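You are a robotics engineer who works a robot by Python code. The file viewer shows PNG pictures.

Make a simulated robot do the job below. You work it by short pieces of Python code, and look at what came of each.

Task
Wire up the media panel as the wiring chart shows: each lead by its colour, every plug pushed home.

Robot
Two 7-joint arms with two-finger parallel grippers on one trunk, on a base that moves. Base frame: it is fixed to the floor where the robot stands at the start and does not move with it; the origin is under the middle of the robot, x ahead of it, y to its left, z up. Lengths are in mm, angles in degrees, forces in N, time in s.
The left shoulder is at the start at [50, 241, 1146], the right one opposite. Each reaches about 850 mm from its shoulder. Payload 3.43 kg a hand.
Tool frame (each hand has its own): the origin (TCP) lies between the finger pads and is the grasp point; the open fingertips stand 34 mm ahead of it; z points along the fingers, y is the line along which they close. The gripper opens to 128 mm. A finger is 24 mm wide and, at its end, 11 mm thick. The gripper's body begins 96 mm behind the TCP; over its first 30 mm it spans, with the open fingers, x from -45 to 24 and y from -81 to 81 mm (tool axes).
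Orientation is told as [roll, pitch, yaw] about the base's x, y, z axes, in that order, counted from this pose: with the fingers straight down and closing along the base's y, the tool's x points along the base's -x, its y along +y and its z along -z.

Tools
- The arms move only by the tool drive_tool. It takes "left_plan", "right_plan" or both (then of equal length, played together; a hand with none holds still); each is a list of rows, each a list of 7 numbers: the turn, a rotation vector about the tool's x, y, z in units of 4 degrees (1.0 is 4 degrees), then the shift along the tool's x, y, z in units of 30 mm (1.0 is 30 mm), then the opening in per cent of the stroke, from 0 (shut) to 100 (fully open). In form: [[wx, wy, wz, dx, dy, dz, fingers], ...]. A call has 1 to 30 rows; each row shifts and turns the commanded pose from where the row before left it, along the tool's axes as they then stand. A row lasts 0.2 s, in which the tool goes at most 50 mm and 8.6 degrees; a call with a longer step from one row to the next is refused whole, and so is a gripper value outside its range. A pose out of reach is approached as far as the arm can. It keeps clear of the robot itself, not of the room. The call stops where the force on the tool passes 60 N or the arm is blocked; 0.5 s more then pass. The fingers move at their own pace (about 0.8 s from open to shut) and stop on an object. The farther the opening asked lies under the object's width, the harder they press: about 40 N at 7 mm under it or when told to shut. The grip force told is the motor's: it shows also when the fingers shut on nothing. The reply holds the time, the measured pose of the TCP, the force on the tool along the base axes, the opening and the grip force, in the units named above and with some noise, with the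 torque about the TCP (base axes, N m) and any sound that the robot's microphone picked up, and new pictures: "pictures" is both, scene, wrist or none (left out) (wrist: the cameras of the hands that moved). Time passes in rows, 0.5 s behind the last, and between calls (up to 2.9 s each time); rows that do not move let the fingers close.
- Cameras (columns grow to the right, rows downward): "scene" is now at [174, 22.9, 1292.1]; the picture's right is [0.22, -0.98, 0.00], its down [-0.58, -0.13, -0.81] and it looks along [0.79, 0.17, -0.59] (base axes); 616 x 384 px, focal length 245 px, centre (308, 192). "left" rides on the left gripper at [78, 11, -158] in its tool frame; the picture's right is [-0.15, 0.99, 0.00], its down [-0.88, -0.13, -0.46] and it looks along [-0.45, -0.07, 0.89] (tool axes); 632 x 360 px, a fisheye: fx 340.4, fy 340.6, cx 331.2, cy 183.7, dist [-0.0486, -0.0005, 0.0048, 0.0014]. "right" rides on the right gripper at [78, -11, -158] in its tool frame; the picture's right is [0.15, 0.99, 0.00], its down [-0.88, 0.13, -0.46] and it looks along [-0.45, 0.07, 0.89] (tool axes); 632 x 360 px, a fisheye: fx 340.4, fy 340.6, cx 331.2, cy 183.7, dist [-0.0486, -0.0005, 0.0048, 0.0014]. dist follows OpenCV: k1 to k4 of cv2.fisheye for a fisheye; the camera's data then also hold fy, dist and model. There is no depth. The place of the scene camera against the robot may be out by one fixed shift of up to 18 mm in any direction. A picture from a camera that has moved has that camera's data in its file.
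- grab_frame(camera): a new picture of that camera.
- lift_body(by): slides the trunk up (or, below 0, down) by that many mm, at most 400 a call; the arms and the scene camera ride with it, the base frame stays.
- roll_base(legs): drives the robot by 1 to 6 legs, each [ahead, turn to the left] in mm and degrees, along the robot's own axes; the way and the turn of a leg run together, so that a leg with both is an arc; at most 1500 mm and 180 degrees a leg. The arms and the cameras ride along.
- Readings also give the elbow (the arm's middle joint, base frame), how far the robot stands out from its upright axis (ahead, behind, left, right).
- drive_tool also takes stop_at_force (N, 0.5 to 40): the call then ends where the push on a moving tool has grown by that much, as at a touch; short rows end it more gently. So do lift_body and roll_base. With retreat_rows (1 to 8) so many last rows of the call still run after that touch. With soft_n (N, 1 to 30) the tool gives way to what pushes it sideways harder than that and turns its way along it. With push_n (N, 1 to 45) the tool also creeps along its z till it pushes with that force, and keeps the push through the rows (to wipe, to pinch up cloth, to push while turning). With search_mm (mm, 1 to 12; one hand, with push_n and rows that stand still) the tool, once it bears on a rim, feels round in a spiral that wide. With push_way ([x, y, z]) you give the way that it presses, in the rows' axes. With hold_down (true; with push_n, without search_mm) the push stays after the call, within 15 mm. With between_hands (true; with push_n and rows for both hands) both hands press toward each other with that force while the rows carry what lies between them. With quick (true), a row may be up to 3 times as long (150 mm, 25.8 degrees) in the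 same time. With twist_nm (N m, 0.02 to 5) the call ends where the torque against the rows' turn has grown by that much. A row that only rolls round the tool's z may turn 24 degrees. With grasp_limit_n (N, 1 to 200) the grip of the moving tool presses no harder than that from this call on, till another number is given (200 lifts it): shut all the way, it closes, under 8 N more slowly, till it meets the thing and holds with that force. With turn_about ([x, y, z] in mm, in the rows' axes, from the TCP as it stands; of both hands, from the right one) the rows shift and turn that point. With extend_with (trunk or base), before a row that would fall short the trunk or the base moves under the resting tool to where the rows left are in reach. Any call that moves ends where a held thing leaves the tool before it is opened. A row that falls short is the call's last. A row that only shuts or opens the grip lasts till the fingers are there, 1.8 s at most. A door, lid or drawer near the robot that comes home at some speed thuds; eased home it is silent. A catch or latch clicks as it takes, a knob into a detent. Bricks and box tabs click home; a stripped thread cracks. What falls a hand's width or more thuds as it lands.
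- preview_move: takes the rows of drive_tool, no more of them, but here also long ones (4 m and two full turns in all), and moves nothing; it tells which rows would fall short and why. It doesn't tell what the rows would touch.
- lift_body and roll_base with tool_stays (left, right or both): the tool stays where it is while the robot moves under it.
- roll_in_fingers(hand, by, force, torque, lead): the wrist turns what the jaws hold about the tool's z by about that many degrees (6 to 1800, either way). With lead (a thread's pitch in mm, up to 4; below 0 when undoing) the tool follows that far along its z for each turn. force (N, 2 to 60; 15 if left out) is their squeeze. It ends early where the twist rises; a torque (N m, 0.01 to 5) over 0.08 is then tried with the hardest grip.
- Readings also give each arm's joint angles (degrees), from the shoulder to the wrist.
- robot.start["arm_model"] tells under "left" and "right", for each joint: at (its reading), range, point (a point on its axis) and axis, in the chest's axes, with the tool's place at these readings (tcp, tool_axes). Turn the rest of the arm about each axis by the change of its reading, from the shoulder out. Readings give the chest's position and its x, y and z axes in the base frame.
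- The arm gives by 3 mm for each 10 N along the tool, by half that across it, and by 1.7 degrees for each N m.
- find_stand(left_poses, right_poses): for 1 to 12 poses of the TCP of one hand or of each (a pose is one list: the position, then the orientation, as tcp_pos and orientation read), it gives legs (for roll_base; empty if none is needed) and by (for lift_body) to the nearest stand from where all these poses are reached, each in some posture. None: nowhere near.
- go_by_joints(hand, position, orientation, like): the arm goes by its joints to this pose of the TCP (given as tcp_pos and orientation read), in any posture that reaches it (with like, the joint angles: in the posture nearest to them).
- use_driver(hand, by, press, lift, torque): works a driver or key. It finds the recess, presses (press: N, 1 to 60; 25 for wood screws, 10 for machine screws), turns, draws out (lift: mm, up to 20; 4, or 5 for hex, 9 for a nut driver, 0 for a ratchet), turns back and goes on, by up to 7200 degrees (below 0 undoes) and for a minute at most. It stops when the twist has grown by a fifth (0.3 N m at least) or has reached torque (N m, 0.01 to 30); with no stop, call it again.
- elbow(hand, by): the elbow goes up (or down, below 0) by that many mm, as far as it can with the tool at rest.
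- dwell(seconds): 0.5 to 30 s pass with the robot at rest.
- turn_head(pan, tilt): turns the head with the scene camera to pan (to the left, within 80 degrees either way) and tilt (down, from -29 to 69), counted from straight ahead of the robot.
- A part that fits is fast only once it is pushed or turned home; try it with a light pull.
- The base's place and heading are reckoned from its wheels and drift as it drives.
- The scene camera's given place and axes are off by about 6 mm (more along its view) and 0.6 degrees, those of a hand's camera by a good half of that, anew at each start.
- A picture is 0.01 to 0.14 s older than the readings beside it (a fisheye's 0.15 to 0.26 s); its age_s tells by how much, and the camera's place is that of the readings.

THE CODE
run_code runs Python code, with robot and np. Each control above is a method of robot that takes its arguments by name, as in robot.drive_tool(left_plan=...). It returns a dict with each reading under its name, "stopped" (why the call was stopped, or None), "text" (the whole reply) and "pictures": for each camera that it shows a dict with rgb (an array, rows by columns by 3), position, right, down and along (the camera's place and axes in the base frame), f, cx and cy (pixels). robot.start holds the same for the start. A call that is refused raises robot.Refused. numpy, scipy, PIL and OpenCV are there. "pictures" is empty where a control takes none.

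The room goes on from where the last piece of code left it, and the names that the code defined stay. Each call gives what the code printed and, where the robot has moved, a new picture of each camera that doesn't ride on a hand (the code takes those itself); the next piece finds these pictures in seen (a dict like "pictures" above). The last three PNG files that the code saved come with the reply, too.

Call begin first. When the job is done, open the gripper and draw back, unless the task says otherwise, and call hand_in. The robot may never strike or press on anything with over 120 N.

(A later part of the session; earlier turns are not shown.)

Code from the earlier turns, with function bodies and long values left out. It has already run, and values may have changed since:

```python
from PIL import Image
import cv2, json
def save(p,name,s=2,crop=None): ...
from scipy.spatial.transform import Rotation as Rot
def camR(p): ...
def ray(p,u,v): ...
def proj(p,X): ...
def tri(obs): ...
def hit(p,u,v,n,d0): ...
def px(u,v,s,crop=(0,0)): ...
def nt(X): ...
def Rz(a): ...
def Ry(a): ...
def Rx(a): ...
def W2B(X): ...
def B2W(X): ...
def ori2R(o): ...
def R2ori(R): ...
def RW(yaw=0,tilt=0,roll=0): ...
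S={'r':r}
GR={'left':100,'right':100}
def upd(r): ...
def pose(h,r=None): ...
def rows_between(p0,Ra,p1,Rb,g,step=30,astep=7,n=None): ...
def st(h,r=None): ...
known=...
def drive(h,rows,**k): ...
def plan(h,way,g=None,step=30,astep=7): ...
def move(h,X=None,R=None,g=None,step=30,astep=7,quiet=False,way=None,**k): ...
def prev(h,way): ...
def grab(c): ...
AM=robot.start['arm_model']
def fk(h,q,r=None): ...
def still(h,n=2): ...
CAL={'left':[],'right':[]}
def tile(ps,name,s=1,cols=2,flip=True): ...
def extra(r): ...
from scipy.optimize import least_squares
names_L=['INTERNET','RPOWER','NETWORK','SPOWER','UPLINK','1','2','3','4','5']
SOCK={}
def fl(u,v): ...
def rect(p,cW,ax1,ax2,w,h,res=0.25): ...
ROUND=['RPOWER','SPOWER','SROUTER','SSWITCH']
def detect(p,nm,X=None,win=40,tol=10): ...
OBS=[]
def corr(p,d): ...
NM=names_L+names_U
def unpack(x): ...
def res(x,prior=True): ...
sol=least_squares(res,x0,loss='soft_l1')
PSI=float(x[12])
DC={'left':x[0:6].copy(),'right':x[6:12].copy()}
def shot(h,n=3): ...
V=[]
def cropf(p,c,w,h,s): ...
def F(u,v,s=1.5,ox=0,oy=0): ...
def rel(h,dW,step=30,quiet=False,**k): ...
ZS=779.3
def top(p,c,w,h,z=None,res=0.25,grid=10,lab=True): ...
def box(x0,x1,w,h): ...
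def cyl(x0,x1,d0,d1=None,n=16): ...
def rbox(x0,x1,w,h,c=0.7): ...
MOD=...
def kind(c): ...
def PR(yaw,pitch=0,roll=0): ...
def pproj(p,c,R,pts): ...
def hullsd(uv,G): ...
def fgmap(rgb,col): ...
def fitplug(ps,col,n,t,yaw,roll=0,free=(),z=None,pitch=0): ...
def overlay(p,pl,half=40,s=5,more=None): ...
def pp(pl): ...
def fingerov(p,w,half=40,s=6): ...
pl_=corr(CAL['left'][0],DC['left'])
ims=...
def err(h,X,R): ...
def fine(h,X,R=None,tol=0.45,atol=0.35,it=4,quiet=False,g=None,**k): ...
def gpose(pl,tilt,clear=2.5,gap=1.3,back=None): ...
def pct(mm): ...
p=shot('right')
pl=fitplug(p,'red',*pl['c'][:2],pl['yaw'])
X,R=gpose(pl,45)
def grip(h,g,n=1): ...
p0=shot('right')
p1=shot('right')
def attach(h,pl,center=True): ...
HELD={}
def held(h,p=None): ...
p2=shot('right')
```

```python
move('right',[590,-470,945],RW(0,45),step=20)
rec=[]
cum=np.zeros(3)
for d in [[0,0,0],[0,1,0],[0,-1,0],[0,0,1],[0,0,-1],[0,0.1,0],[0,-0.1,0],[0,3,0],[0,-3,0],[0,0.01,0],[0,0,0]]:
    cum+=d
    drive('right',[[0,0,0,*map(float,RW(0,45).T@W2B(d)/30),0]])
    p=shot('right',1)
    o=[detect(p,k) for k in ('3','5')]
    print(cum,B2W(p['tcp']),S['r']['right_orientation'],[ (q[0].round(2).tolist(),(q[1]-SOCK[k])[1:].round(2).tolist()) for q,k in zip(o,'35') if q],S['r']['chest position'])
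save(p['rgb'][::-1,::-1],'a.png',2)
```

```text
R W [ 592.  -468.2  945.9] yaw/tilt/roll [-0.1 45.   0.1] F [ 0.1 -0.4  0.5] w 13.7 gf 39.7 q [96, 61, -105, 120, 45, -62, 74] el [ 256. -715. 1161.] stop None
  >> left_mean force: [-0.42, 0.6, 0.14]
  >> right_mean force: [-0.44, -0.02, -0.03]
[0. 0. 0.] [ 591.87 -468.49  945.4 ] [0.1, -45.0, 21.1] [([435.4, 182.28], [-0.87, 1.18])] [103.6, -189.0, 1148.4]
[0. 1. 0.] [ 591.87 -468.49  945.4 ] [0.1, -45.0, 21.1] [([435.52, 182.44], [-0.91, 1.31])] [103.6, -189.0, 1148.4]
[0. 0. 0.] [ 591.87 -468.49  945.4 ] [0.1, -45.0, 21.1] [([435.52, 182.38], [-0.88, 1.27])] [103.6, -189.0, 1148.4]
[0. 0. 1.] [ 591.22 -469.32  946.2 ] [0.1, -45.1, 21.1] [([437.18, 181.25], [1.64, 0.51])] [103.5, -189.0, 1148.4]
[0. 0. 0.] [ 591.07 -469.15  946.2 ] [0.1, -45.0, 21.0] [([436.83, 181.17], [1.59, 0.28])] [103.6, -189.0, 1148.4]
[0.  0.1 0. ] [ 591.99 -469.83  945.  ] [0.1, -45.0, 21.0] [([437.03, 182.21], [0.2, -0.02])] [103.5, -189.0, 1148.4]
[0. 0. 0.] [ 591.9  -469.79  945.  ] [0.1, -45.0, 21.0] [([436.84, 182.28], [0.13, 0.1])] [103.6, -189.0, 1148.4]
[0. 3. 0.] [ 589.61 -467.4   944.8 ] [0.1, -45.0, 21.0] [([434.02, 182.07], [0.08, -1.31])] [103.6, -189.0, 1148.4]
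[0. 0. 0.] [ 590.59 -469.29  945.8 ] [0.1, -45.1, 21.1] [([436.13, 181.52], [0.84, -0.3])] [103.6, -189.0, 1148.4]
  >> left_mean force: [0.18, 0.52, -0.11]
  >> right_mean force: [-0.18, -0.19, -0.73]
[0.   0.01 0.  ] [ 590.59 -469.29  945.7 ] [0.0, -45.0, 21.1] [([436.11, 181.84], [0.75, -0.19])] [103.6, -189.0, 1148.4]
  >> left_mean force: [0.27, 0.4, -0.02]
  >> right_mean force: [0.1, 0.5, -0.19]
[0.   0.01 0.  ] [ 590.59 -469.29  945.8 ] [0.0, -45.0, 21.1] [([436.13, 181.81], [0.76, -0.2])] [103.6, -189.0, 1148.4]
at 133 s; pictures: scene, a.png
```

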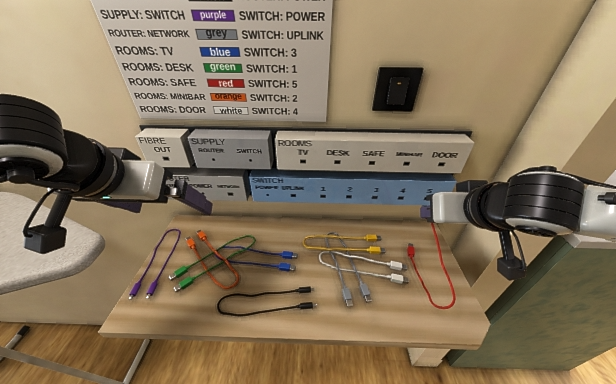

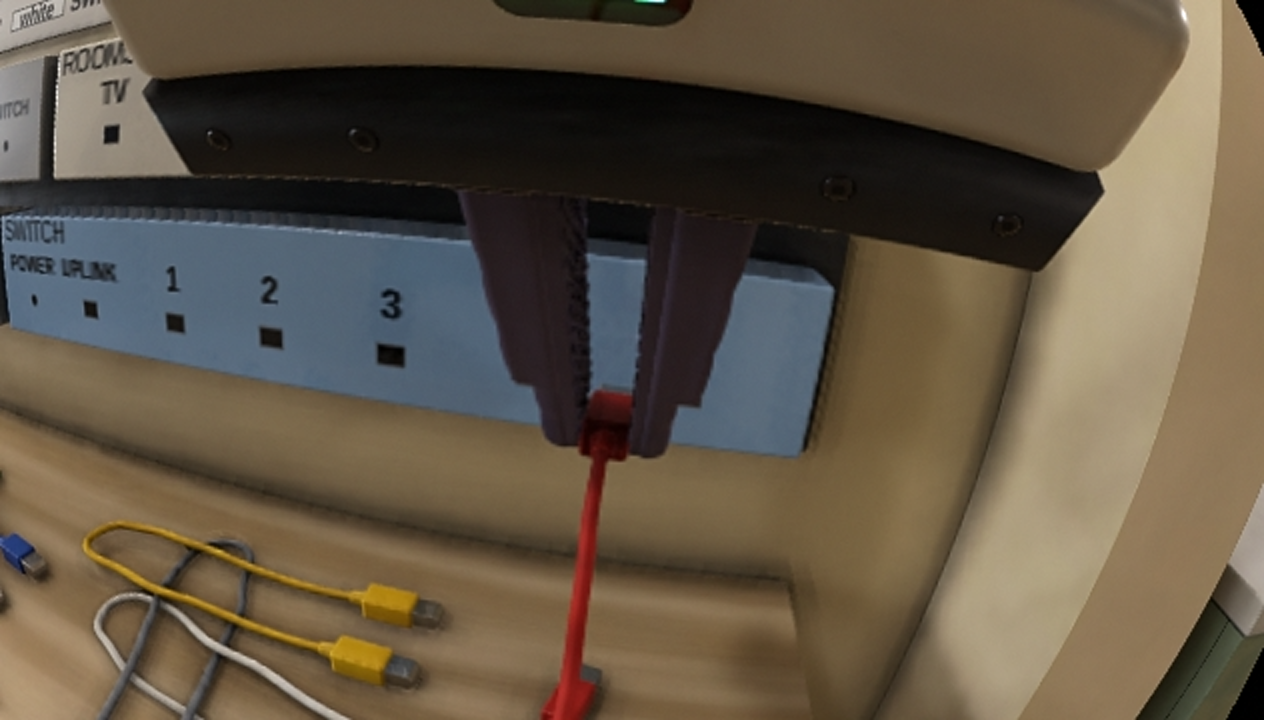

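```python
YOFF={'right':1.4,'left':0.}
def fitheld(h,p,free=(1,2,3),update=True):
    H=HELD[h]; m=MOD[kind(H['col'])]; pl0=held(h,p); sgn=-1 if h=='right' else 1
    uv=pproj(p,pl0['c'],pl0['R'],m['body']); a=(uv.min(0)-8).astype(int); b=(uv.max(0)+8).astype(int)
    G=np.stack(np.meshgrid(np.arange(a[0],b[0]),np.arange(a[1],b[1])),-1).astype(float)
    f=fgmap(p['rgb'][a[1]:b[1],a[0]:b[0]],H['col'])
    fb=np.array([[x,YOFF[h]+sgn*y,z] for x in(-13,13) for y in(m['w']/2-.8,25) for z in(-20,35)],float)
    wt=(hullsd(proj(p,fb@p['R'].T+p['tcp']),G)>0.5)
    wt&=hullsd(pproj(p,pl0['c'],pl0['R'],np.vstack([cyl(-24,-m['hl']-3,8),cyl(-50,-45,12)-[0,0,8]])),G)>0
    def par(x):
        d=np.zeros(4); d[list(free)]=x-1
        return pl0['c']+pl0['R']@d[:3],pl0['R']@Ry(-d[3]),d
    def rs(x,sg):
        c,R,d=par(x); sd=np.minimum(hullsd(pproj(p,c,R,m['body']),G),hullsd(pproj(p,c,R,m['boot']),G))
        s=1/(1+np.exp(np.clip(sd/sg,-30,30)))
        if H['col'] in('white','grey'):
            sn=1/(1+np.exp(np.clip(hullsd(pproj(p,c,R,m['nose']),G)/sg,-30,30))); s=np.maximum(s,np.minimum(sn,f))
        return np.concatenate([(s-f)[wt],[d[3]*.3]])
    x=np.ones(len(free))
    for sg in(1.5,.55): x=least_squares(rs,x,args=(sg,),diff_step=.02,max_nfev=30).x
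    c,R,d=par(x); print('held fit d',d)
    if update: H['ct']=p['R'].T@(W2B(c)-p['tcp']); H['Rt']=p['R'].T@Rz(PSI)@R
    return d
import copy
H0=copy.deepcopy(HELD['right'])
fitheld('right',p2,update=False);fitheld('right',p,update=False);fitheld('right',p2,free=(1,2))
def tippose(h,tipW,Rp=np.eye(3)):
    "tool pose that puts the held plug's tip at tipW with plug axes Rp (wall frame)"
    H=HELD[h]; m=MOD[kind(H['col'])]; R=Rz(PSI)@Rp@H['Rt'].T
    return B2W(W2B(tipW)-R@(H['ct']+H['Rt'][:,0]*m['tip'])),R
def tip(h,p=None):
    pl=held(h,p); return pl['c']+pl['R'][:,0]*MOD[kind(pl['col'])]['tip']
def sockpoly(nm,X=None):
    X=SOCK[nm] if X is None else X
    if nm in ROUND: a=np.arange(16)*np.pi/8; return X+np.stack([0*a,3.2*np.cos(a),3.2*np.sin(a)],1)
    return X+np.array([[0,6.65,4.8],[0,-6.65,4.8],[0,-6.65,-4.8],[0,6.65,-4.8]])
X,R=tippose('right',SOCK['5']+[-32,-3.5,0]);print(X)
move('right',X,R,step=15)
p3=shot('right');print(tip('right'))
tile([overlay(p2,held('right',p2),40,7),overlay(p3,held('right',p3),40,7,[sockpoly('5')])],'a.png',1,2,flip=False)
for k in '234':
    d=detect(p3,k); print(k,d and d[1]-SOCK[k])
```

```text
held fit d [ 0.    1.14  1.64 -1.3 ]
held fit d [ 0.    0.18  0.52 -2.32]
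held fit d [0.   1.13 1.54 0.  ]
[ 605.51 -501.72  930.43]
R W [ 605.2 -501.7  928.9] yaw/tilt/roll [-0.1 45.   0. ] F [-0.2 -1.5 -0.6] w 13.7 gf 39.7 q [94, 64, -105, 115, 44, -56, 70] el [ 241. -720. 1155.] stop None
[ 655.54 -499.69  903.96]
2 [0.   0.95 0.08]
3 [ 0.    0.92 -0.13]
4 [ 0.    0.95 -0.26]
at 135 s; pictures: scene, a.png
```

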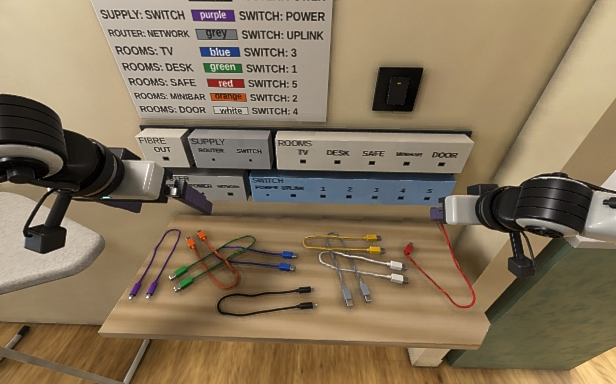

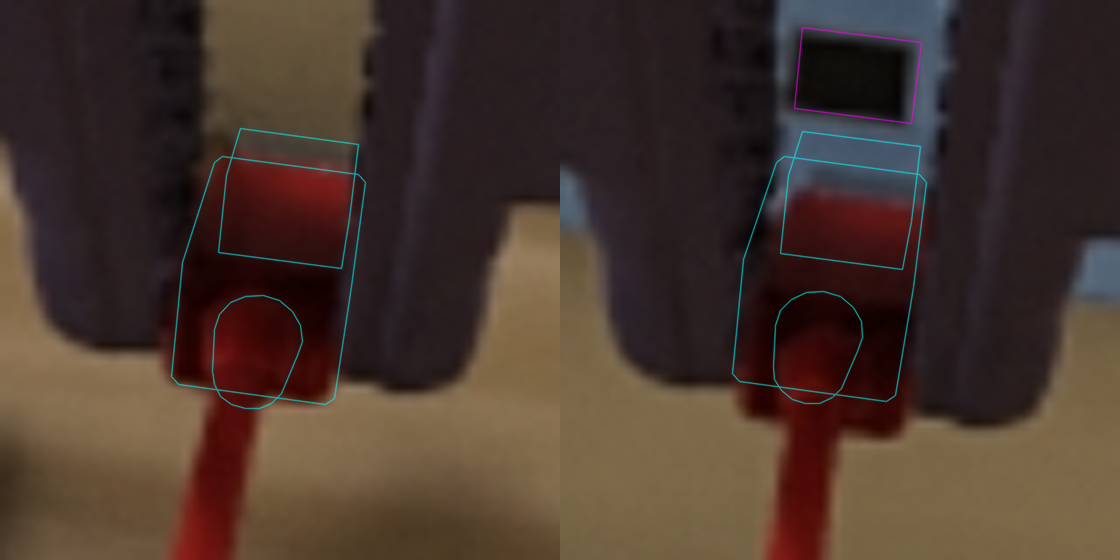

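```python
for q in [p0,p1,p2,p,p3]+V+[corr(c,DC['right']) for c in CAL['right'][:5]]:
    print(q['R'].T@(q['position']-q['tcp']),Rot.from_matrix(q['R'].T@camR(q)).as_euler('xyz',degrees=True),proj(q,q['tcp']+q['R']@[0,0,34]))
tile([cropf(q,(305,205),80,80,5) for q in (p1,p2,p,p3)],'a.png',1,4,flip=False)
```

```text
[  76.67   -7.11 -163.33] [-26.85   0.16  81.62] [323.69 150.7 ]
[  76.68   -7.15 -163.19] [-26.86   0.17  81.62] [323.68 150.69]
[  76.74   -7.46 -164.25] [-26.82   0.15  81.69] [324.42 150.48]
[  77.98   -8.27 -164.2 ] [-26.9    0.1   81.69] [325.71 152.05]
[  80.12   -8.98 -163.81] [-26.88   0.15  81.76] [326.24 155.68]
[  79.66   -7.61 -164.16] [-26.76  -0.15  81.81] [325.94 155.21]
[  77.28   -9.3  -164.41] [-26.89   0.13  81.79] [327.58 151.17]
[  77.09   -9.79 -164.6 ] [-26.96   0.09  81.7 ] [328.38 150.47]
[  77.91   -9.75 -162.96] [-27.08   0.26  81.78] [327.37 151.93]
[  77.31   -7.43 -164.31] [-26.83   0.04  81.9 ] [325.3  151.26]
[  77.12   -9.08 -164.65] [-26.94   0.06  81.79] [327.61 150.44]
[  78.79   -5.97 -163.89] [-26.99   0.1   81.71] [321.9  152.36]
[  76.28   -8.14 -164.42] [-26.8    0.07  81.79] [326.29 150.01]
[  78.24   -8.93 -163.26] [-26.81   0.13  81.78] [326.74 153.66]
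at 135 s; pictures: a.png
```

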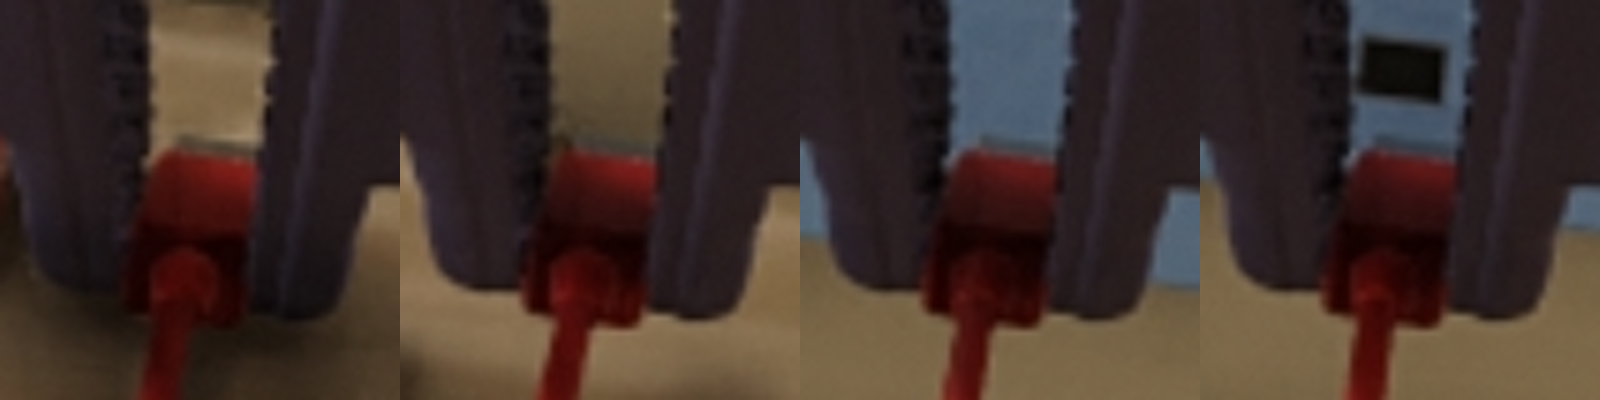

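```python
def orth(M): U,_,Vt=np.linalg.svd(M); return U@Vt
TN={}
for h in CAL:
    ct=np.array([q['R'].T@(q['position']-q['tcp']) for q in CAL[h]]); Rc=orth(np.mean([q['R'].T@camR(q) for q in CAL[h]],0))
    print(h,ct.mean(0),ct.std(0),np.std([Rot.from_matrix(Rc.T@q['R'].T@camR(q)).as_rotvec(degrees=True) for q in CAL[h]],0))
    TN[h]=(ct.mean(0),Rc)
def fuse(p):
    h=p['hand'];ct,Rc=TN[h]; q=dict(p)
    R=orth(p['R']+camR(p)@Rc.T); t=0.5*(p['tcp']+np.array(p['position'])-R@ct)
    q['tcp'],q['R']=t,R; q['position']=t+R@ct; q['right'],q['down'],q['along']=(R@Rc).T; return q
RAW=CAL; CAL={h:[fuse(p) for p in RAW[h]] for h in RAW}
sol=least_squares(res,sol.x,loss='soft_l1'); x=sol.x
print(x[:16]);print(dict(zip(NM,x[16:].round(1).tolist())))
e=res(x,False).reshape(-1,2);print(e.std(0))
for h in CAL:
    print(h,[e[[k for k,o in enumerate(OBS) if o[0]==h and o[1]==i]].mean(0).round(1).tolist() for i in range(len(CAL[h]))])
```

```text
left [  78.17   11.88 -158.86] [0.92 1.32 1.23] [0.04 0.07 0.06]
right [  76.94  -11.64 -158.81] [0.83 0.94 0.85] [0.06 0.07 0.07]
[   0.01   -0.03    0.18    2.26   -2.13    3.81    0.13   -0.2     0.08    4.41    1.72   -3.95   21.09  687.33  904.13 1003.84]
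{'INTERNET': 139.9, 'RPOWER': 69.6, 'NETWORK': 0.1, 'SPOWER': -94.9, 'UPLINK': -160.0, '1': -234.9, '2': -299.8, '3': -364.8, '4': -429.8, '5': -495.0, 'OUT': 131.3, 'SROUTER': 19.6, 'SSWITCH': -65.2, 'TV': -185.2, 'DESK': -263.0, 'SAFE': -340.9, 'MINIBAR': -418.8, 'DOOR': -496.7}
[0.58 0.65]
left [[0.3, 0.3], [0.6, 0.1], [-1.2, -0.2], [0.4, 0.4], [-0.1, -1.2], [-0.1, -0.2], [-1.1, -0.7], [0.1, 0.4], [-1.3, -0.6], [-0.5, 0.4]]
right [[-0.1, -0.8], [0.1, 0.2], [0.1, -0.9], [-0.1, 0.7], [-0.6, -0.2], [-0.4, -0.1], [0.7, 0.1], [0.5, 0.1], [-0.4, -1.2], [0.3, 0.5]]
at 135 s; pictures: none, as the robot has not moved
```

```python
PSI=float(x[12]);NF=float(x[13]);DC={'left':x[0:6].copy(),'right':x[6:12].copy()}
for i,nm in enumerate(NM): SOCK[nm]=np.array([NF,x[16+i],904. if nm in names_L else 1004.])
EST={h:pose(h) for h in('left','right')}
def blend(h,p,R,g):
    p0,Ra=EST[h]; EST[h]=(p0+g*(p-p0),Ra@Rot.from_rotvec(g*Rot.from_matrix(Ra.T@R).as_rotvec()).as_matrix())
def extra(r):
    for l in r['text'].split('\n'):
        if l.split(':')[0] not in known and 'joints allow' not in l and 'mean force' not in l: print('  >>',l[:260])
def drive(h,rows,**k):
    for i in range(0,len(rows),30):
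        ch=rows[i:i+30]; r=upd(robot.drive_tool(**{h+'_plan':ch},**k)); extra(r)
        p,R=EST[h]
        for w in ch: p=p+R@np.array(w[3:6])*30; R=R@Rot.from_rotvec(np.array(w[:3])*4,degrees=True).as_matrix()
        EST[h]=(p,R); pm,Rm=pose(h)
        if r['stopped'] or 'push_n' in k or 'soft_n' in k or np.linalg.norm(pm-p)>5: EST[h]=(pm,Rm)
        elif np.abs(np.array(ch)[:,:6]).max()>0: blend(h,pm,Rm,0.4)
        if r['stopped']: break
    return r
def plan(h,way,g=None,step=30,astep=7):
    p,R=EST[h]; g=GR[h] if g is None else g; rows=[]
    for X,Rb in way:
        q=p if X is None else W2B(X); Rb=R if Rb is None else Rb
        rows+=rows_between(p,R,q,Rb,g,step,astep); p,R=q,Rb
    return rows
def rel(h,dW,step=30,quiet=False,**k):
    p,R=EST[h]; r=drive(h,rows_between(p,R,p+W2B(dW),R,GR[h],step),**k)
    if not quiet: st(h)
    return r
def shot(h,n=1):
    r=still(h,n); p=dict(grab(h)); p['tcp'],p['R']=pose(h); p['hand']=h; p=fuse(p)
    blend(h,p['tcp'],p['R'],0.4); t,R=EST[h]; ct,Rc=TN[h]
    if np.linalg.norm(t-p['tcp'])<4: p['tcp'],p['R']=t,R; p['position']=t+R@ct; p['right'],p['down'],p['along']=(R@Rc).T
    else: EST[h]=(p['tcp'],p['R'])
    return corr(p,DC[h])
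def held(h,p=None):
    t,R=(p['tcp'],p['R']) if p else EST[h]; H=HELD[h]; Rw=Rz(-PSI)@R@H['Rt']
    e=Rot.from_matrix(Rw).as_euler('xyz',degrees=True)
    return dict(col=H['col'],c=B2W(t+R@H['ct']),R=Rw,yaw=e[2],pitch=-e[1],roll=e[0])
def fitsock(p,nm,X0=None):
    "socket centre by template, in camera terms; only the strip close round it is used"
    X=(SOCK[nm] if X0 is None else X0).copy(); rd=nm in ROUND
    im,a,b=rect(p,X,[0,-1,0],[0,0,-1],26,24,.25); g=im.astype(float).mean(2); A,B=np.meshgrid(a,b)
    def sd(u,v): return np.hypot(A-u,B-v)-3.1 if rd else np.maximum(np.abs(A-u)-6.5,np.abs(B-v)-4.6)
    best=[]
    for u in np.arange(-4,4.01,.25):
        for v in np.arange(-4,4.01,.25):
            s=sd(u,v); best.append((g[(s>0)&(s<1.1)].mean()-g[(s<0)&(s>-1.1)].mean(),u,v))
    best=np.array(best); m=best[best[:,0]>0.9*best[:,0].max()]; w=m[:,0]-0.9*best[:,0].max(); u,v=(m[:,1:]*w[:,None]).sum(0)/w.sum()
    return X+[0,-u,-v],best[:,0].max()
HELD['right']=copy.deepcopy(H0);YOFF['right']=0
X,R=tippose('right',SOCK['5']+[-45,-3.5,0]);move('right',X,R,quiet=True)
X,R=tippose('right',SOCK['5']+[-30,-3.5,0]);move('right',X,R,step=8)
p3=shot('right');fitheld('right',p3,free=(1,2));print(HELD['right']['ct'],tip('right'))
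Xs,q=fitsock(p3,'5');print(Xs-SOCK['5'],q)
X,R=tippose('right',Xs+[-3,0,0]);move('right',X,R,step=6,stop_at_force=5)
p4=shot('right');print(tip('right')-Xs)
for k in '34':
    d=detect(p4,k); print(k,d and d[1]-SOCK[k])
tile([overlay(p3,held('right',p3),40,7,[sockpoly('5',Xs)]),overlay(p4,held('right',p4),40,7,[sockpoly('5',Xs)])],'a.png',1,2,flip=False)
```

```text
R W [ 607.5 -499.7  932.3] yaw/tilt/roll [-0.1 45.   0. ] F [ 0.3 -0.8 -0.3] w 13.7 gf 39.7 q [94, 64, -104, 115, 45, -57, 69] el [ 244. -722. 1153.] stop None
held fit d [0.   0.36 0.68 0.  ]
[ 2.51  0.36 36.06] [ 656.47 -498.61  904.8 ]
[ 0.   -0.28  0.73] 43.88847597597597
R W [ 637.2 -494.6  932.5] yaw/tilt/roll [ 0.  45.1  0. ] F [-0.1  0.1 -0.1] w 13.7 gf 39.7 q [95, 60, -105, 108, 47, -54, 68] el [ 264. -708. 1158.] stop None
[-2.3   0.42  0.04]
3 [0.   0.21 0.74]
4 [0.   0.15 0.79]
at 139 s; pictures: scene, a.png
```

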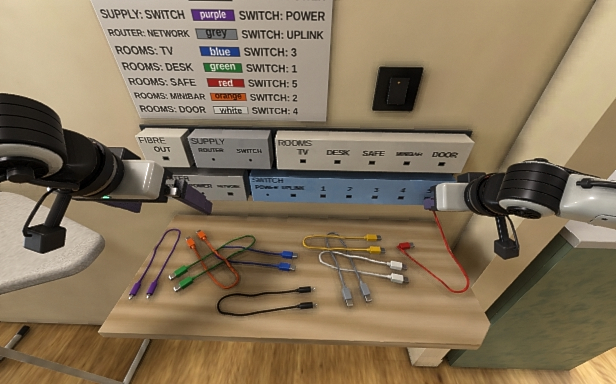

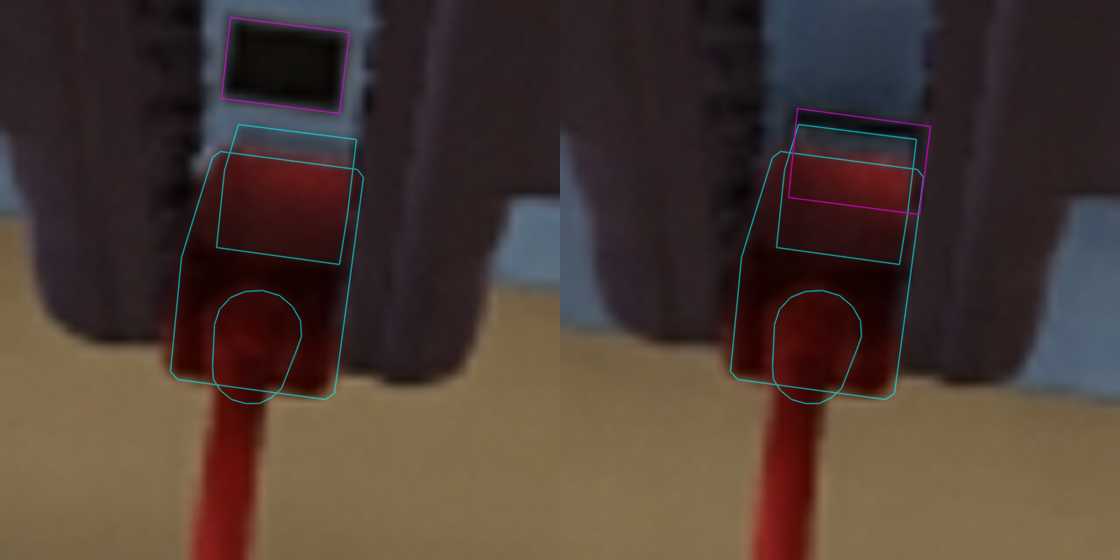

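```python
r=rel('right',[17,-0.5,0],step=1,stop_at_force=6)
print(tip('right')-Xs, r['right_ft_torque'])
p5=shot('right',3);st('right');print(tip('right')-Xs)
tile([overlay(p5,held('right',p5),40,7,[sockpoly('5',Xs)])],'a.png',1,1,flip=False)
```

```text
>> stopped in row 13 (right hand): the force on the tool changed by as much as was asked; the commanded pose now lies on the row's line, as far along as the tool got
R W [ 645.2 -494.6  930.8] yaw/tilt/roll [ 0.1 45.2  0.1] F [0.5 0.5 0.1] w 13.7 gf 40.3 q [94, 59, -104, 106, 48, -54, 67] el [ 269. -704. 1156.] stop stopped in row 13 (right hand): the force on the tool changed by as much as was asked; the commanded pose now lies on the row's line, as far along as the tool got
[ 6.65  1.19 -1.07] [-0.02, 0.02, 0.0]
R W [ 645.1 -494.7  930.8] yaw/tilt/roll [-0.  45.2  0.1] F [-0.4 -0.2  0.1] w 13.7 gf 40.0 q [94, 59, -104, 106, 48, -54, 67] el [ 269. -704. 1156.] stop None
[ 6.65  1.04 -0.92]
at 143 s; pictures: scene, a.png
```

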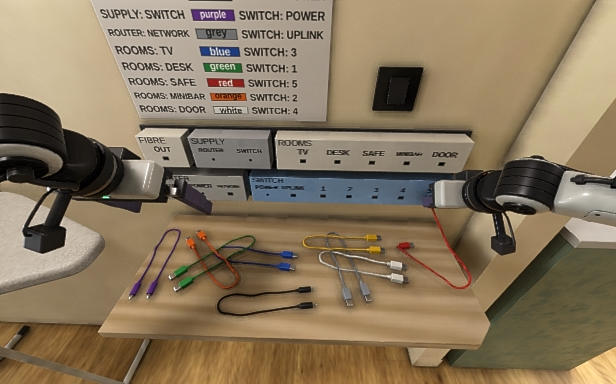

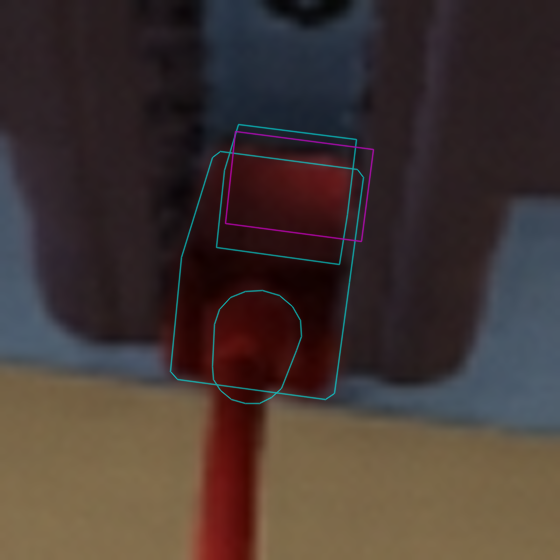

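```python
def pushway(h,dW=(1,0,0)): return [float(v) for v in EST[h][1].T@W2B(dW)]
r=drive('right',[[0,0,0,0,0,0,0]]*4,push_n=15,push_way=pushway('right'))
st('right');print(tip('right')-Xs, r['right_ft_torque'])
print(r['text'])
```

```text
>> heard: snap
R W [ 650.6 -494.3  931.1] yaw/tilt/roll [ 0.1 44.8  0.1] F [-8.  -1.   1.3] w 13.4 gf 40.0 q [94, 58, -104, 105, 49, -53, 66] el [ 274. -699. 1155.] stop None
[11.91  1.44 -1.11] [-0.11, 0.15, -0.03]
t: 144.2
left_tcp_pos: [478.5, 251.9, 998.7]
left_orientation: [0.1, -35.1, 21.2]
left_contact_force: [0.3, 0.1, 0.3]
left_mean force: [-0.05, 0.17, -0.03]
left_ft_torque: [-0.01, 0.05, 0.0]
left_gripper_width: 128.3
left_grip_force: 0.1
left_joint angles: [120.7, 60.4, -117.3, 120.8, -108.8, 64.2, -116.2]
left_elbow: [93.5, 349.8, 1226.3]
right_tcp_pos: [784.9, -227.1, 931.1]
right_orientation: [0.1, -44.8, 21.1]
right_contact_force: [-7.1, -3.8, 1.3]
right_mean force: [-7.48, -3.12, 1.46]
right_ft_torque: [-0.11, 0.15, -0.03]
right_gripper_width: 13.4
right_grip_force: 40.0
right_joint angles: [94.2, 58.0, -104.3, 104.8, 48.8, -53.4, 65.6]
right_elbow: [507.2, -553.5, 1155.2]
right joints allow a turn about the tool's z of: [120.0, -260.0]
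trunk travel left (down, up): [-319.0, 82.0]
robot x, y, heading: [105.7, -189.2, 22.7]
stands out: [646.0, 280.0, 571.0, 561.0]
chest position: [103.0, -191.6, 1146.7]
chest axes: [[0.9222, 0.3867, 0.0009], [-0.3867, 0.9222, 0.0], [-0.0009, -0.0003, 1.0]]
head pan, tilt: [-0.1, 37.9]
heard: snap
at 144 s; pictures: scene
```

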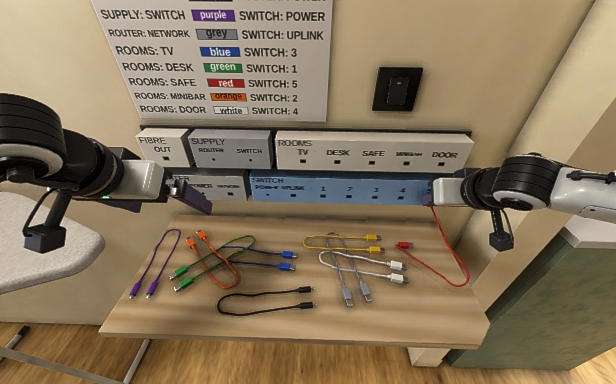

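```python
for i in range(4):
    r=rel('right',[-0.8,0,0],step=0.8,quiet=True); r=still('right',2); print(B2W(r['right_mean force']),tip('right')-Xs)
    if B2W(r['right_mean force'])[0]>2.5: break
r=drive('right',[[0,0,0,0,0,0,0]]*3,push_n=15,push_way=pushway('right'));st('right');print(tip('right')-Xs)
rel('right',[-1.5,0,0],quiet=True)
grip('right',pct(26));st('right')
p,R=EST['right'];move('right',B2W(p)+[-35,0,35],step=10)
move('right',[620,-440,960],RW(-35,45),g=60)
q=shot('right')
plr=dict(col='red',c=SOCK['5']+[-12.5,0,0],R=np.eye(3))
tile([overlay(q,plr,50,6),cv2.resize(q['rgb'][::-1,::-1],(1053,600))[:,200:800]],'a.png',1,2,flip=False)
```

```text
[-6.88  0.28  0.8 ] [11.45  1.44 -1.11]
[-6.91 -0.23  0.87] [11.19  1.46 -1.11]
[-4.77 -0.61  0.8 ] [11.02  1.52 -1.11]
[-2.52  0.65 -0.29] [10.92  1.42 -1.08]
R W [ 650.8 -494.9  931.5] yaw/tilt/roll [ 0.1 44.6  0.1] F [-14.2   0.1   2.1] w 13.4 gf 40.6 q [94, 58, -104, 104, 49, -53, 65] el [ 275. -701. 1157.] stop None
[12.01  0.83 -0.88]
R W [ 650.8 -495.1  931.6] yaw/tilt/roll [ 0.3 44.4  0.2] F [ 0.1 -0.3  0. ] w 25.9 gf 0.1 q [94, 58, -104, 105, 50, -53, 65] el [ 272. -703. 1154.] stop None
R W [ 619.7 -494.6  965.4] yaw/tilt/roll [ 0.3 45.   0.2] F [0.3 0.3 0.1] w 25.9 gf 0.1 q [97, 63, -102, 113, 51, -59, 65] el [ 248. -716. 1160.] stop None
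R W [ 622.  -441.3  959.2] yaw/tilt/roll [-35.2  45.4   0.4] F [-0.4  1.3 -0.3] w 76.7 gf 0.2 q [94, 36, -99, 102, 48, -94, 104] el [ 352. -613. 1164.] stop None
at 154 s; pictures: scene, a.png
```

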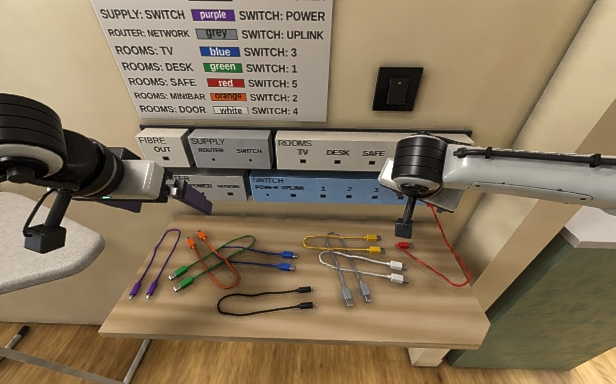

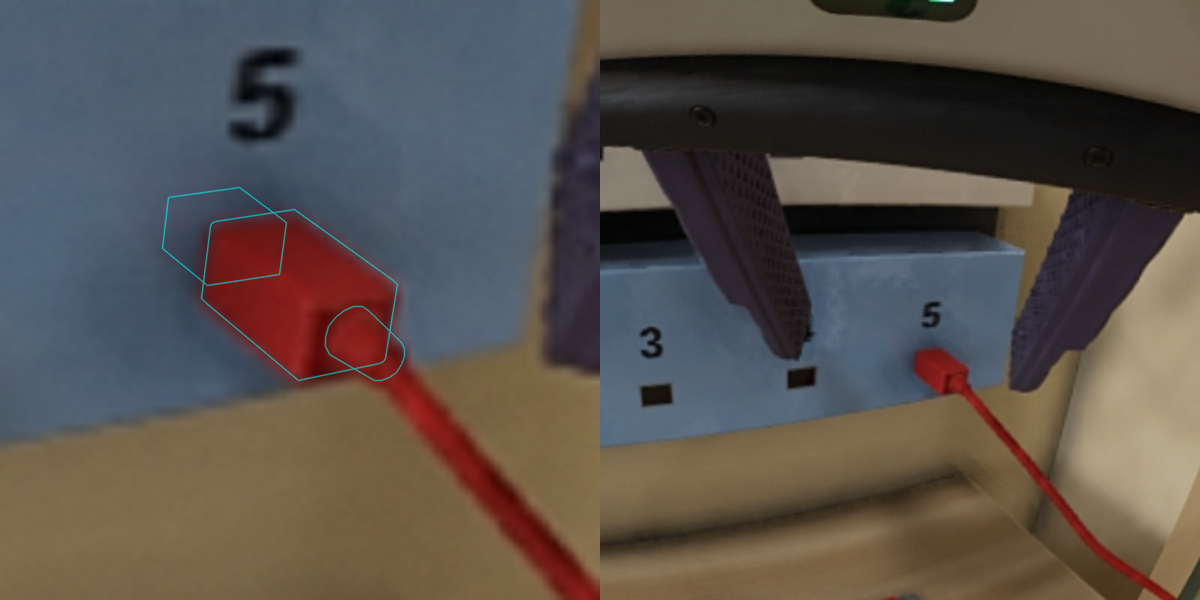

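```python
move('right',[540,-330,930],RW(-45,35),g=100)
q1=shot('right')
move('right',[570,-440,880],RW(0,0))
q2=shot('right')
tile([q1,q2],'a.png',1.5,2)
```

```text
R W [ 539.4 -328.5  929.2] yaw/tilt/roll [-45.1  35.5   0.2] F [ 0.1 -0.   0.7] w 128.0 gf 0.0 q [96, 18, -102, 100, 66, -102, 128] el [ 387. -525. 1175.] stop None
R W [ 570.7 -440.8  878.5] yaw/tilt/roll [-0.2  0.1  0.4] F [-0.3 -0.7 -0.2] w 128.0 gf 0.0 q [89, 40, -94, 82, 90, -85, 44] el [ 340. -633. 1140.] stop None
at 159 s; pictures: scene, a.png
```

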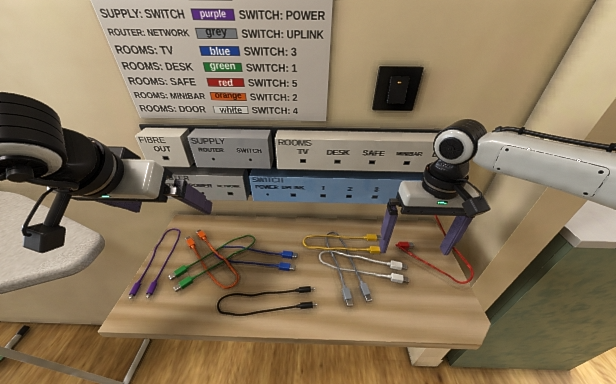

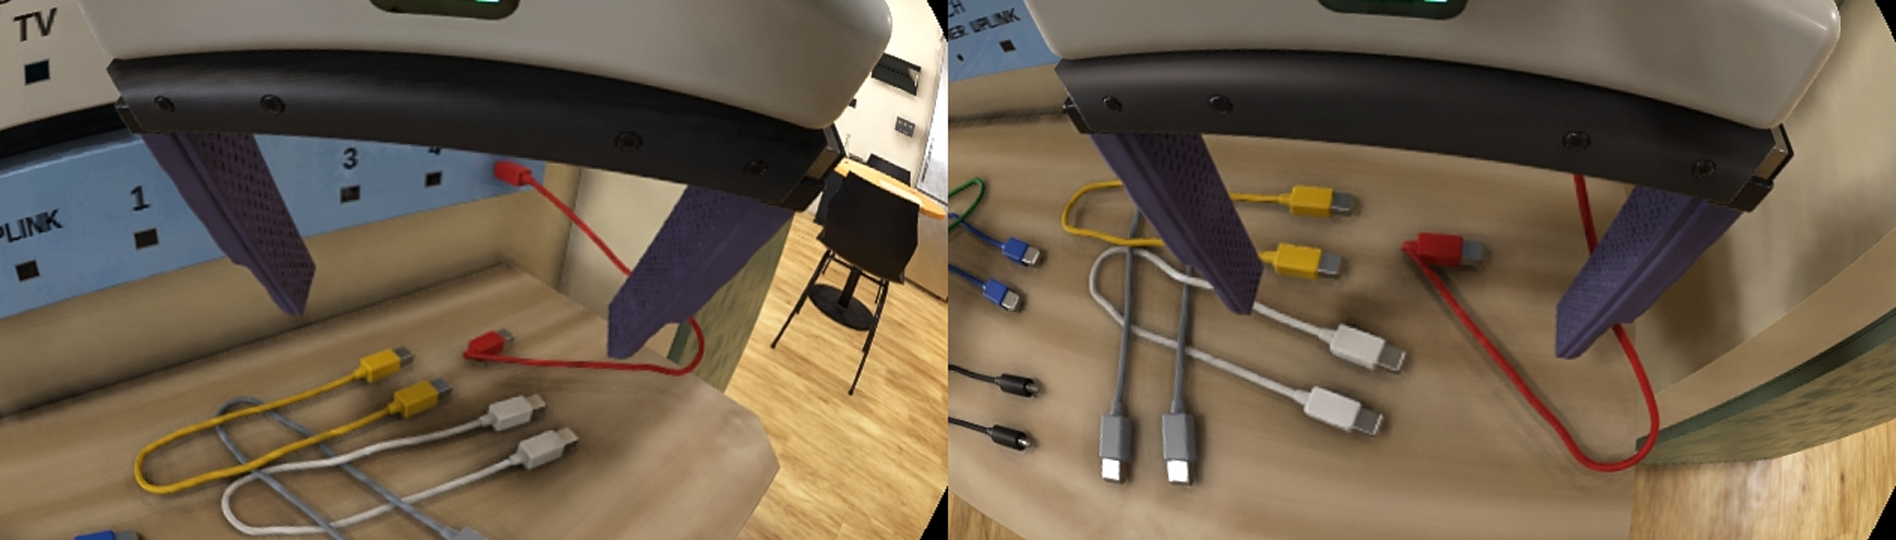

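```python
PARK={'right':([540,-520,1060],RW(0,35)),'left':([540,90,1060],RW(0,35))}
def park(h,g=None):
    p=B2W(EST[h][0]); X,R=PARK[h]; X=np.array(X,float); R=RW(0,35)
    return move(h,way=[([min(p[0],560),p[1],max(p[2],1000)],None),(X,R)] if p[2]>940 or p[0]<575 else [([560,p[1],p[2]+20],None),([550,p[1],1000],None),(X,R)],g=g,quiet=True)
park('right');park('left');st('right');st('left')
sc=grab('scene')
ob=[]
for nm in NM:
    im=sc['rgb'].astype(float).mean(2); uv=proj(sc,W2B(SOCK[nm])); ob.append((nm,uv))
im=cv2.resize(sc['rgb'],None,fx=3,fy=3,interpolation=cv2.INTER_CUBIC)
for nm,uv in ob: cv2.circle(im,tuple(((uv+.5)*3-.5).round().astype(int).tolist()),3,(255,0,0),-1)
Image.fromarray(im[330:700,350:1500]).save('a.png')
```

```text
R W [ 543.  -520.1 1061.3] yaw/tilt/roll [ 0.1 35.1 -0.3] F [-0.5  1.2 -0.5] w 128.0 gf 0.0 q [106, 70, -86, 119, 76, -82, 51] el [ 213. -738. 1181.] stop None
L W [ 539.2   88.4 1060.3] yaw/tilt/roll [ 0.1 35.   0.1] F [ 0.7 -0.2 -0.3] w 128.3 gf 0.0 q [127, 63, -113, 116, -98, 70, -127] el [ 197.  305. 1233.] stop None
at 162 s; pictures: scene, a.png
```

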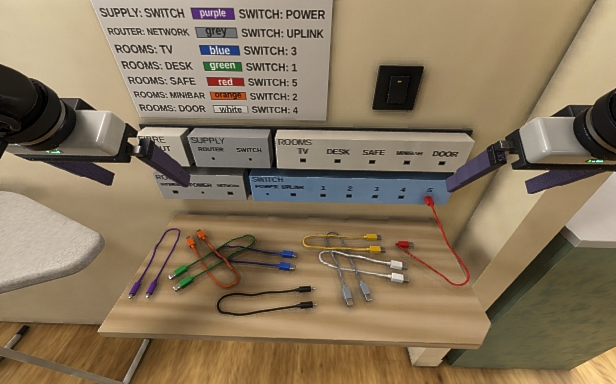

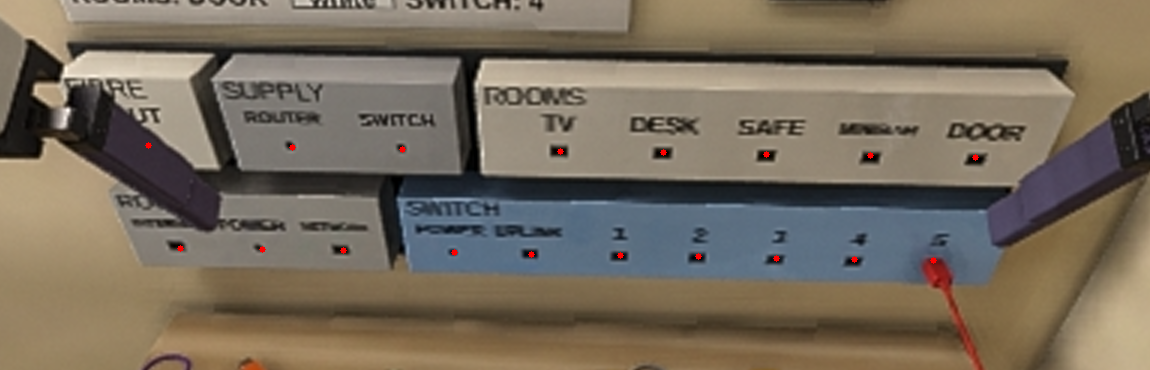

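```python
def smap(name='m.png',c=(570,-185),w=860,h=380,res=0.55):
    sc=grab('scene'); S['sc']=sc
    im=top(sc,c,w,h,z=ZS+8,res=res,grid=50); Image.fromarray(im).save(name); return sc
smap()
```

```text
at 162 s; pictures: m.png
```

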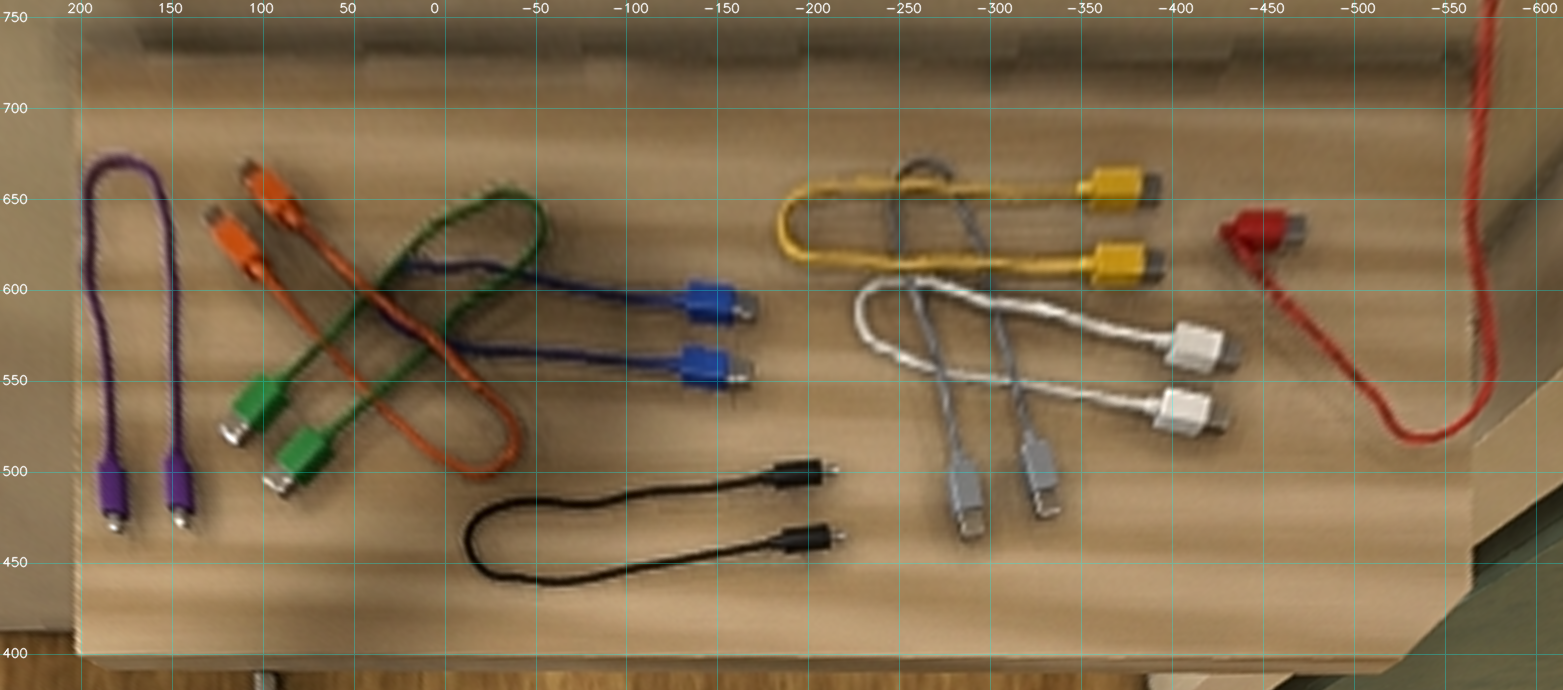

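```python
def hover(h,col,n,t,yaw,tilt=45,up=35,op=26,roll=0,via=None,show=True,**gk):
    pl=dict(col=col,c=np.array([n,t,ZS+6]),yaw=yaw); X,R=gpose(pl,tilt,**gk)
    way=(via or [])+[(X+[0,0,up],R)]
    r=move(h,way=way,g=pct(op))
    p=shot(h,2); pl=fitplug(p,col,n,t,yaw,roll); pp(pl)
    if show: tile([overlay(p,pl,50,5),cv2.resize(p['rgb'][::-1,::-1],(878,500))],'a.png',1,2,flip=False) if False else side(overlay(p,pl,50,5),p)
    return pl,p
def side(im,p,name='a.png'):
    H=im.shape[0]; Image.fromarray(np.hstack([im,cv2.resize(p['rgb'][::-1,::-1],(int(632*H/360),H),interpolation=cv2.INTER_CUBIC)])).save(name)
X,R=gpose(dict(col='black',c=np.array([500,-196,785]),yaw=-83),45)
r=prev('left',[([520,-60,930],RW(-50,45)),(X+[0,0,35],R),(X,R)])
```

```text
left hand would fall short: row 4, 5, 6 (row 4: joint 7 at its end (1 is at the shoulder); short by 52.0 mm and 13.0 degrees; another posture of the arm reaches the last pose; with extend_with the robot looks for a place from which the rows are in reach)
at 162 s; pictures: scene
```

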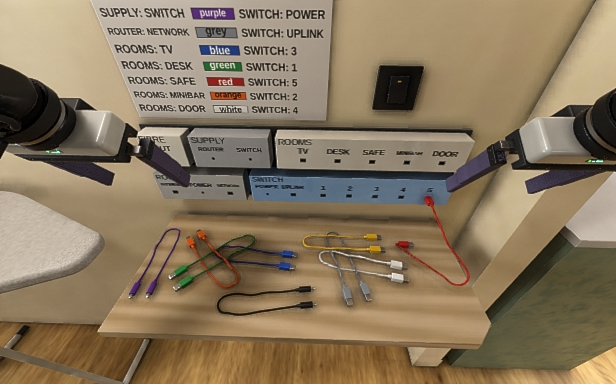

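```python
def ik(h,XW,R,q0,wq=0.02):
    lo,hi=np.array(AM[h]['range']).T; pB=W2B(XW); q0=np.clip(np.array(q0,float),lo+.5,hi-.5)
    def f(q):
        p,Rm,_=fk(h,q); return np.concatenate([p-pB,4*Rot.from_matrix(Rm.T@R).as_rotvec(degrees=True),wq*(q-q0)])
    s=least_squares(f,q0,bounds=(lo,hi),max_nfev=40); return s.x,np.linalg.norm(s.fun[:6])
qL=np.array(S['r']['left_joint angles']);qL2=qL+[0,0,0,0,180,-2*qL[5],180];qR=np.array(S['r']['right_joint angles'])
for nm,(Xp,yaw,tl) in {'black':([500,-174,813],-83,45),'blue':([558,-120,813],-95,45),'orange':([610,100,813],35,45),'v90':([500,0,814],90,0),'v-90':([500,0,814],-90,0),'v150':([520,90,814],150,0),'v180':([490,150,814],180,0),'L140':([650,140,931],0,45),'U131':([650,131,1031],0,45),'L-300':([650,-300,931],0,45)}.items():
    o=[ik('left',Xp,RW(yaw,tl),q) for q in (qL,qL2)]
    print(nm,[(a.round().astype(int).tolist(),round(b,1)) for a,b in o])
for nm,(Xp,yaw,tl) in {'v90':([550,-400,814],90,0),'v-90':([550,-400,814],-90,0),'v180':([490,-290,814],180,0),'v10':([490,-290,814],10,0),'t-90':([550,-400,814],-90,45),'t-60':([550,-400,814],-60,45),'t90':([550,-400,814],90,45),'t120':([550,-400,814],120,45)}.items():
    a,b=ik('right',Xp,RW(yaw,tl),qR);print(nm,a.round(),round(b,1))
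```

```text
black [([106, 22, -147, 95, -157, -19, -116], np.float64(0.0)), ([71, 40, -94, 95, 105, -38, -46], np.float64(0.0))]
blue [([97, 21, -147, 68, -164, -47, -120], np.float64(20.0)), ([70, 34, -87, 68, 123, -60, -79], np.float64(0.1))]
orange [([88, 39, -118, 97, -143, 72, -67], np.float64(0.0)), ([88, 39, -118, 97, 37, -72, 113], np.float64(0.0))]
v90 [([98, 37, -119, 95, -85, 65, -36], np.float64(0.0)), ([98, 37, -119, 95, 95, -65, 144], np.float64(0.0))]
v-90 [([116, 24, -147, 114, -106, 41, -172], np.float64(76.4)), ([96, 38, -116, 95, 93, -67, -36], np.float64(0.0))]
v150 [([101, 45, -124, 89, -81, 64, 8], np.float64(0.0)), ([112, 35, -147, 83, 124, -53, 172], np.float64(20.0))]
v180 [([103, 56, -126, 94, -83, 64, 33], np.float64(0.0)), ([108, 45, -147, 73, 135, -59, 172], np.float64(72.6))]
L140 [([105, 59, -118, 98, -123, 41, -123], np.float64(0.0)), ([105, 59, -118, 98, 57, -41, 57], np.float64(0.0))]
U131 [([116, 58, -115, 99, -109, 51, -132], np.float64(0.0)), ([116, 58, -115, 99, 71, -51, 48], np.float64(0.0))]
L-300 [([99, -10, -112, 68, -120, 64, -90], np.float64(0.0)), ([99, -10, -112, 68, 60, -64, 90], np.float64(0.0))]
v90 [ 83.  36. -97.  85.  85. -79. -39.] 0.0
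v-90 [ 80.  37. -92.  85.  83. -81. 141.] 0.0
v180 [  85.   25. -100.   94.   84.  -78. -109.] 0.0
v10 [ 82.  26. -96.  94.  82. -81.  61.] 0.0
t-90 [  76.    8.  -99.   63.   59. -113.  148.] 0.0
t-60 [  74.   19.  -99.   90.   43. -108.  134.] 0.0
t90 [ 57.  50. -69.  76. 116. -66. -79.] 0.0
t120 [  64.   31.  -65.   45.  110.  -96. -108.] 0.1
at 162 s; pictures: none, as the robot has not moved
```

```python
Xf=[490,-150,1040];Rf=RW(-55,60)
qa,e=ik('left',Xf,Rf,qL);print(qa,e)
qb=qa+[0,0,0,0,180,-2*qa[5],180];print(qb)
for s in np.linspace(0,1,9):
    p,R,pts=fk('left',qa+(qb-qa)*s); print(B2W(p+R@[0,0,34]),B2W(p+R@[100,0,-158]),B2W(pts[5]))
r=prev('left',[(Xf,Rf)])
```

```text
[ 110.77   57.03 -110.75  128.31 -109.93   23.57 -149.04] 0.009898669120693433
[ 110.77   57.03 -110.75  128.31   70.07  -23.57   30.96]
[ 506.89 -174.12 1023.  ] [ 382.83    3.04 1032.4 ] [ 372.73   17.38 1158.  ]
[ 472.39 -201.79 1035.83] [ 320.82  -49.78 1063.82] [ 372.73   17.38 1158.01]
[ 455.43 -221.7  1063.68] [ 303.54  -87.18 1139.16] [ 372.72   17.38 1158.02]
[ 458.27 -230.56 1093.95] [ 342.53  -92.39 1213.85] [ 372.73   17.38 1158.04]
[ 476.79 -227.92 1114.44] [ 415.76  -65.47 1243.86] [ 372.74   17.38 1158.05]
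[ 501.81 -216.13 1116.69] [ 480.25  -22.93 1211.92] [ 372.75   17.38 1158.05]
[ 521.7  -199.74 1098.3 ] [ 497.8    11.83 1137.42] [ 372.76   17.39 1158.05]
[ 525.65 -184.15 1063.68] [ 457.74   21.41 1063.91] [ 372.77   17.39 1158.05]
[ 506.74 -174.17 1022.94] [ 382.71    3.   1032.34] [ 372.77   17.4  1158.04]
every row is in reach
at 162 s; pictures: scene
```

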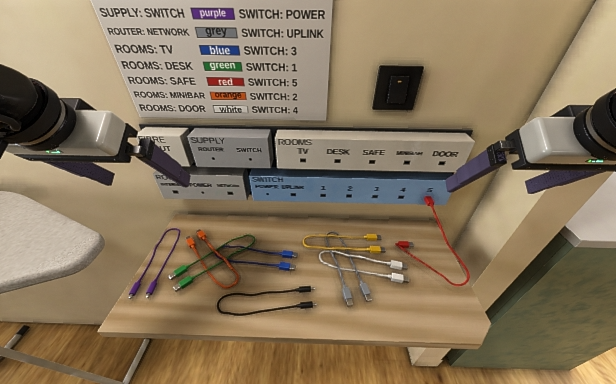

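```python
move('left',Xf,Rf,g=pct(26))
qa=np.array(S['r']['left_joint angles']);qb=qa+[0,0,0,0,180,-2*qa[5],180]
r=upd(robot.go_by_joints(hand='left',position=S['r']['left_tcp_pos'],orientation=S['r']['left_orientation'],like=qb.tolist()));extra(r);st('left')
EST['left']=pose('left')
r=prev('left',[([510,-150,930],RW(-75,45)),(X+[0,0,35],R:=RW(-83,45)),(X,R)])
```

```text
L W [ 489.4 -149.8 1037.9] yaw/tilt/roll [-55.2  59.9   0.2] F [ 1.8 -0.1 -0.4] w 26.0 gf 0.0 q [111, 57, -112, 128, -111, 23, -149] el [ 241.  282. 1206.] stop None
L W [ 489.5 -150.6 1037.4] yaw/tilt/roll [-55.4  60.2   0.1] F [-0.   1.  -0.5] w 26.0 gf 0.0 q [108, 58, -109, 128, 70, -24, 30] el [ 239.  285. 1197.] stop None
every row is in reach
at 169 s; pictures: scene
```

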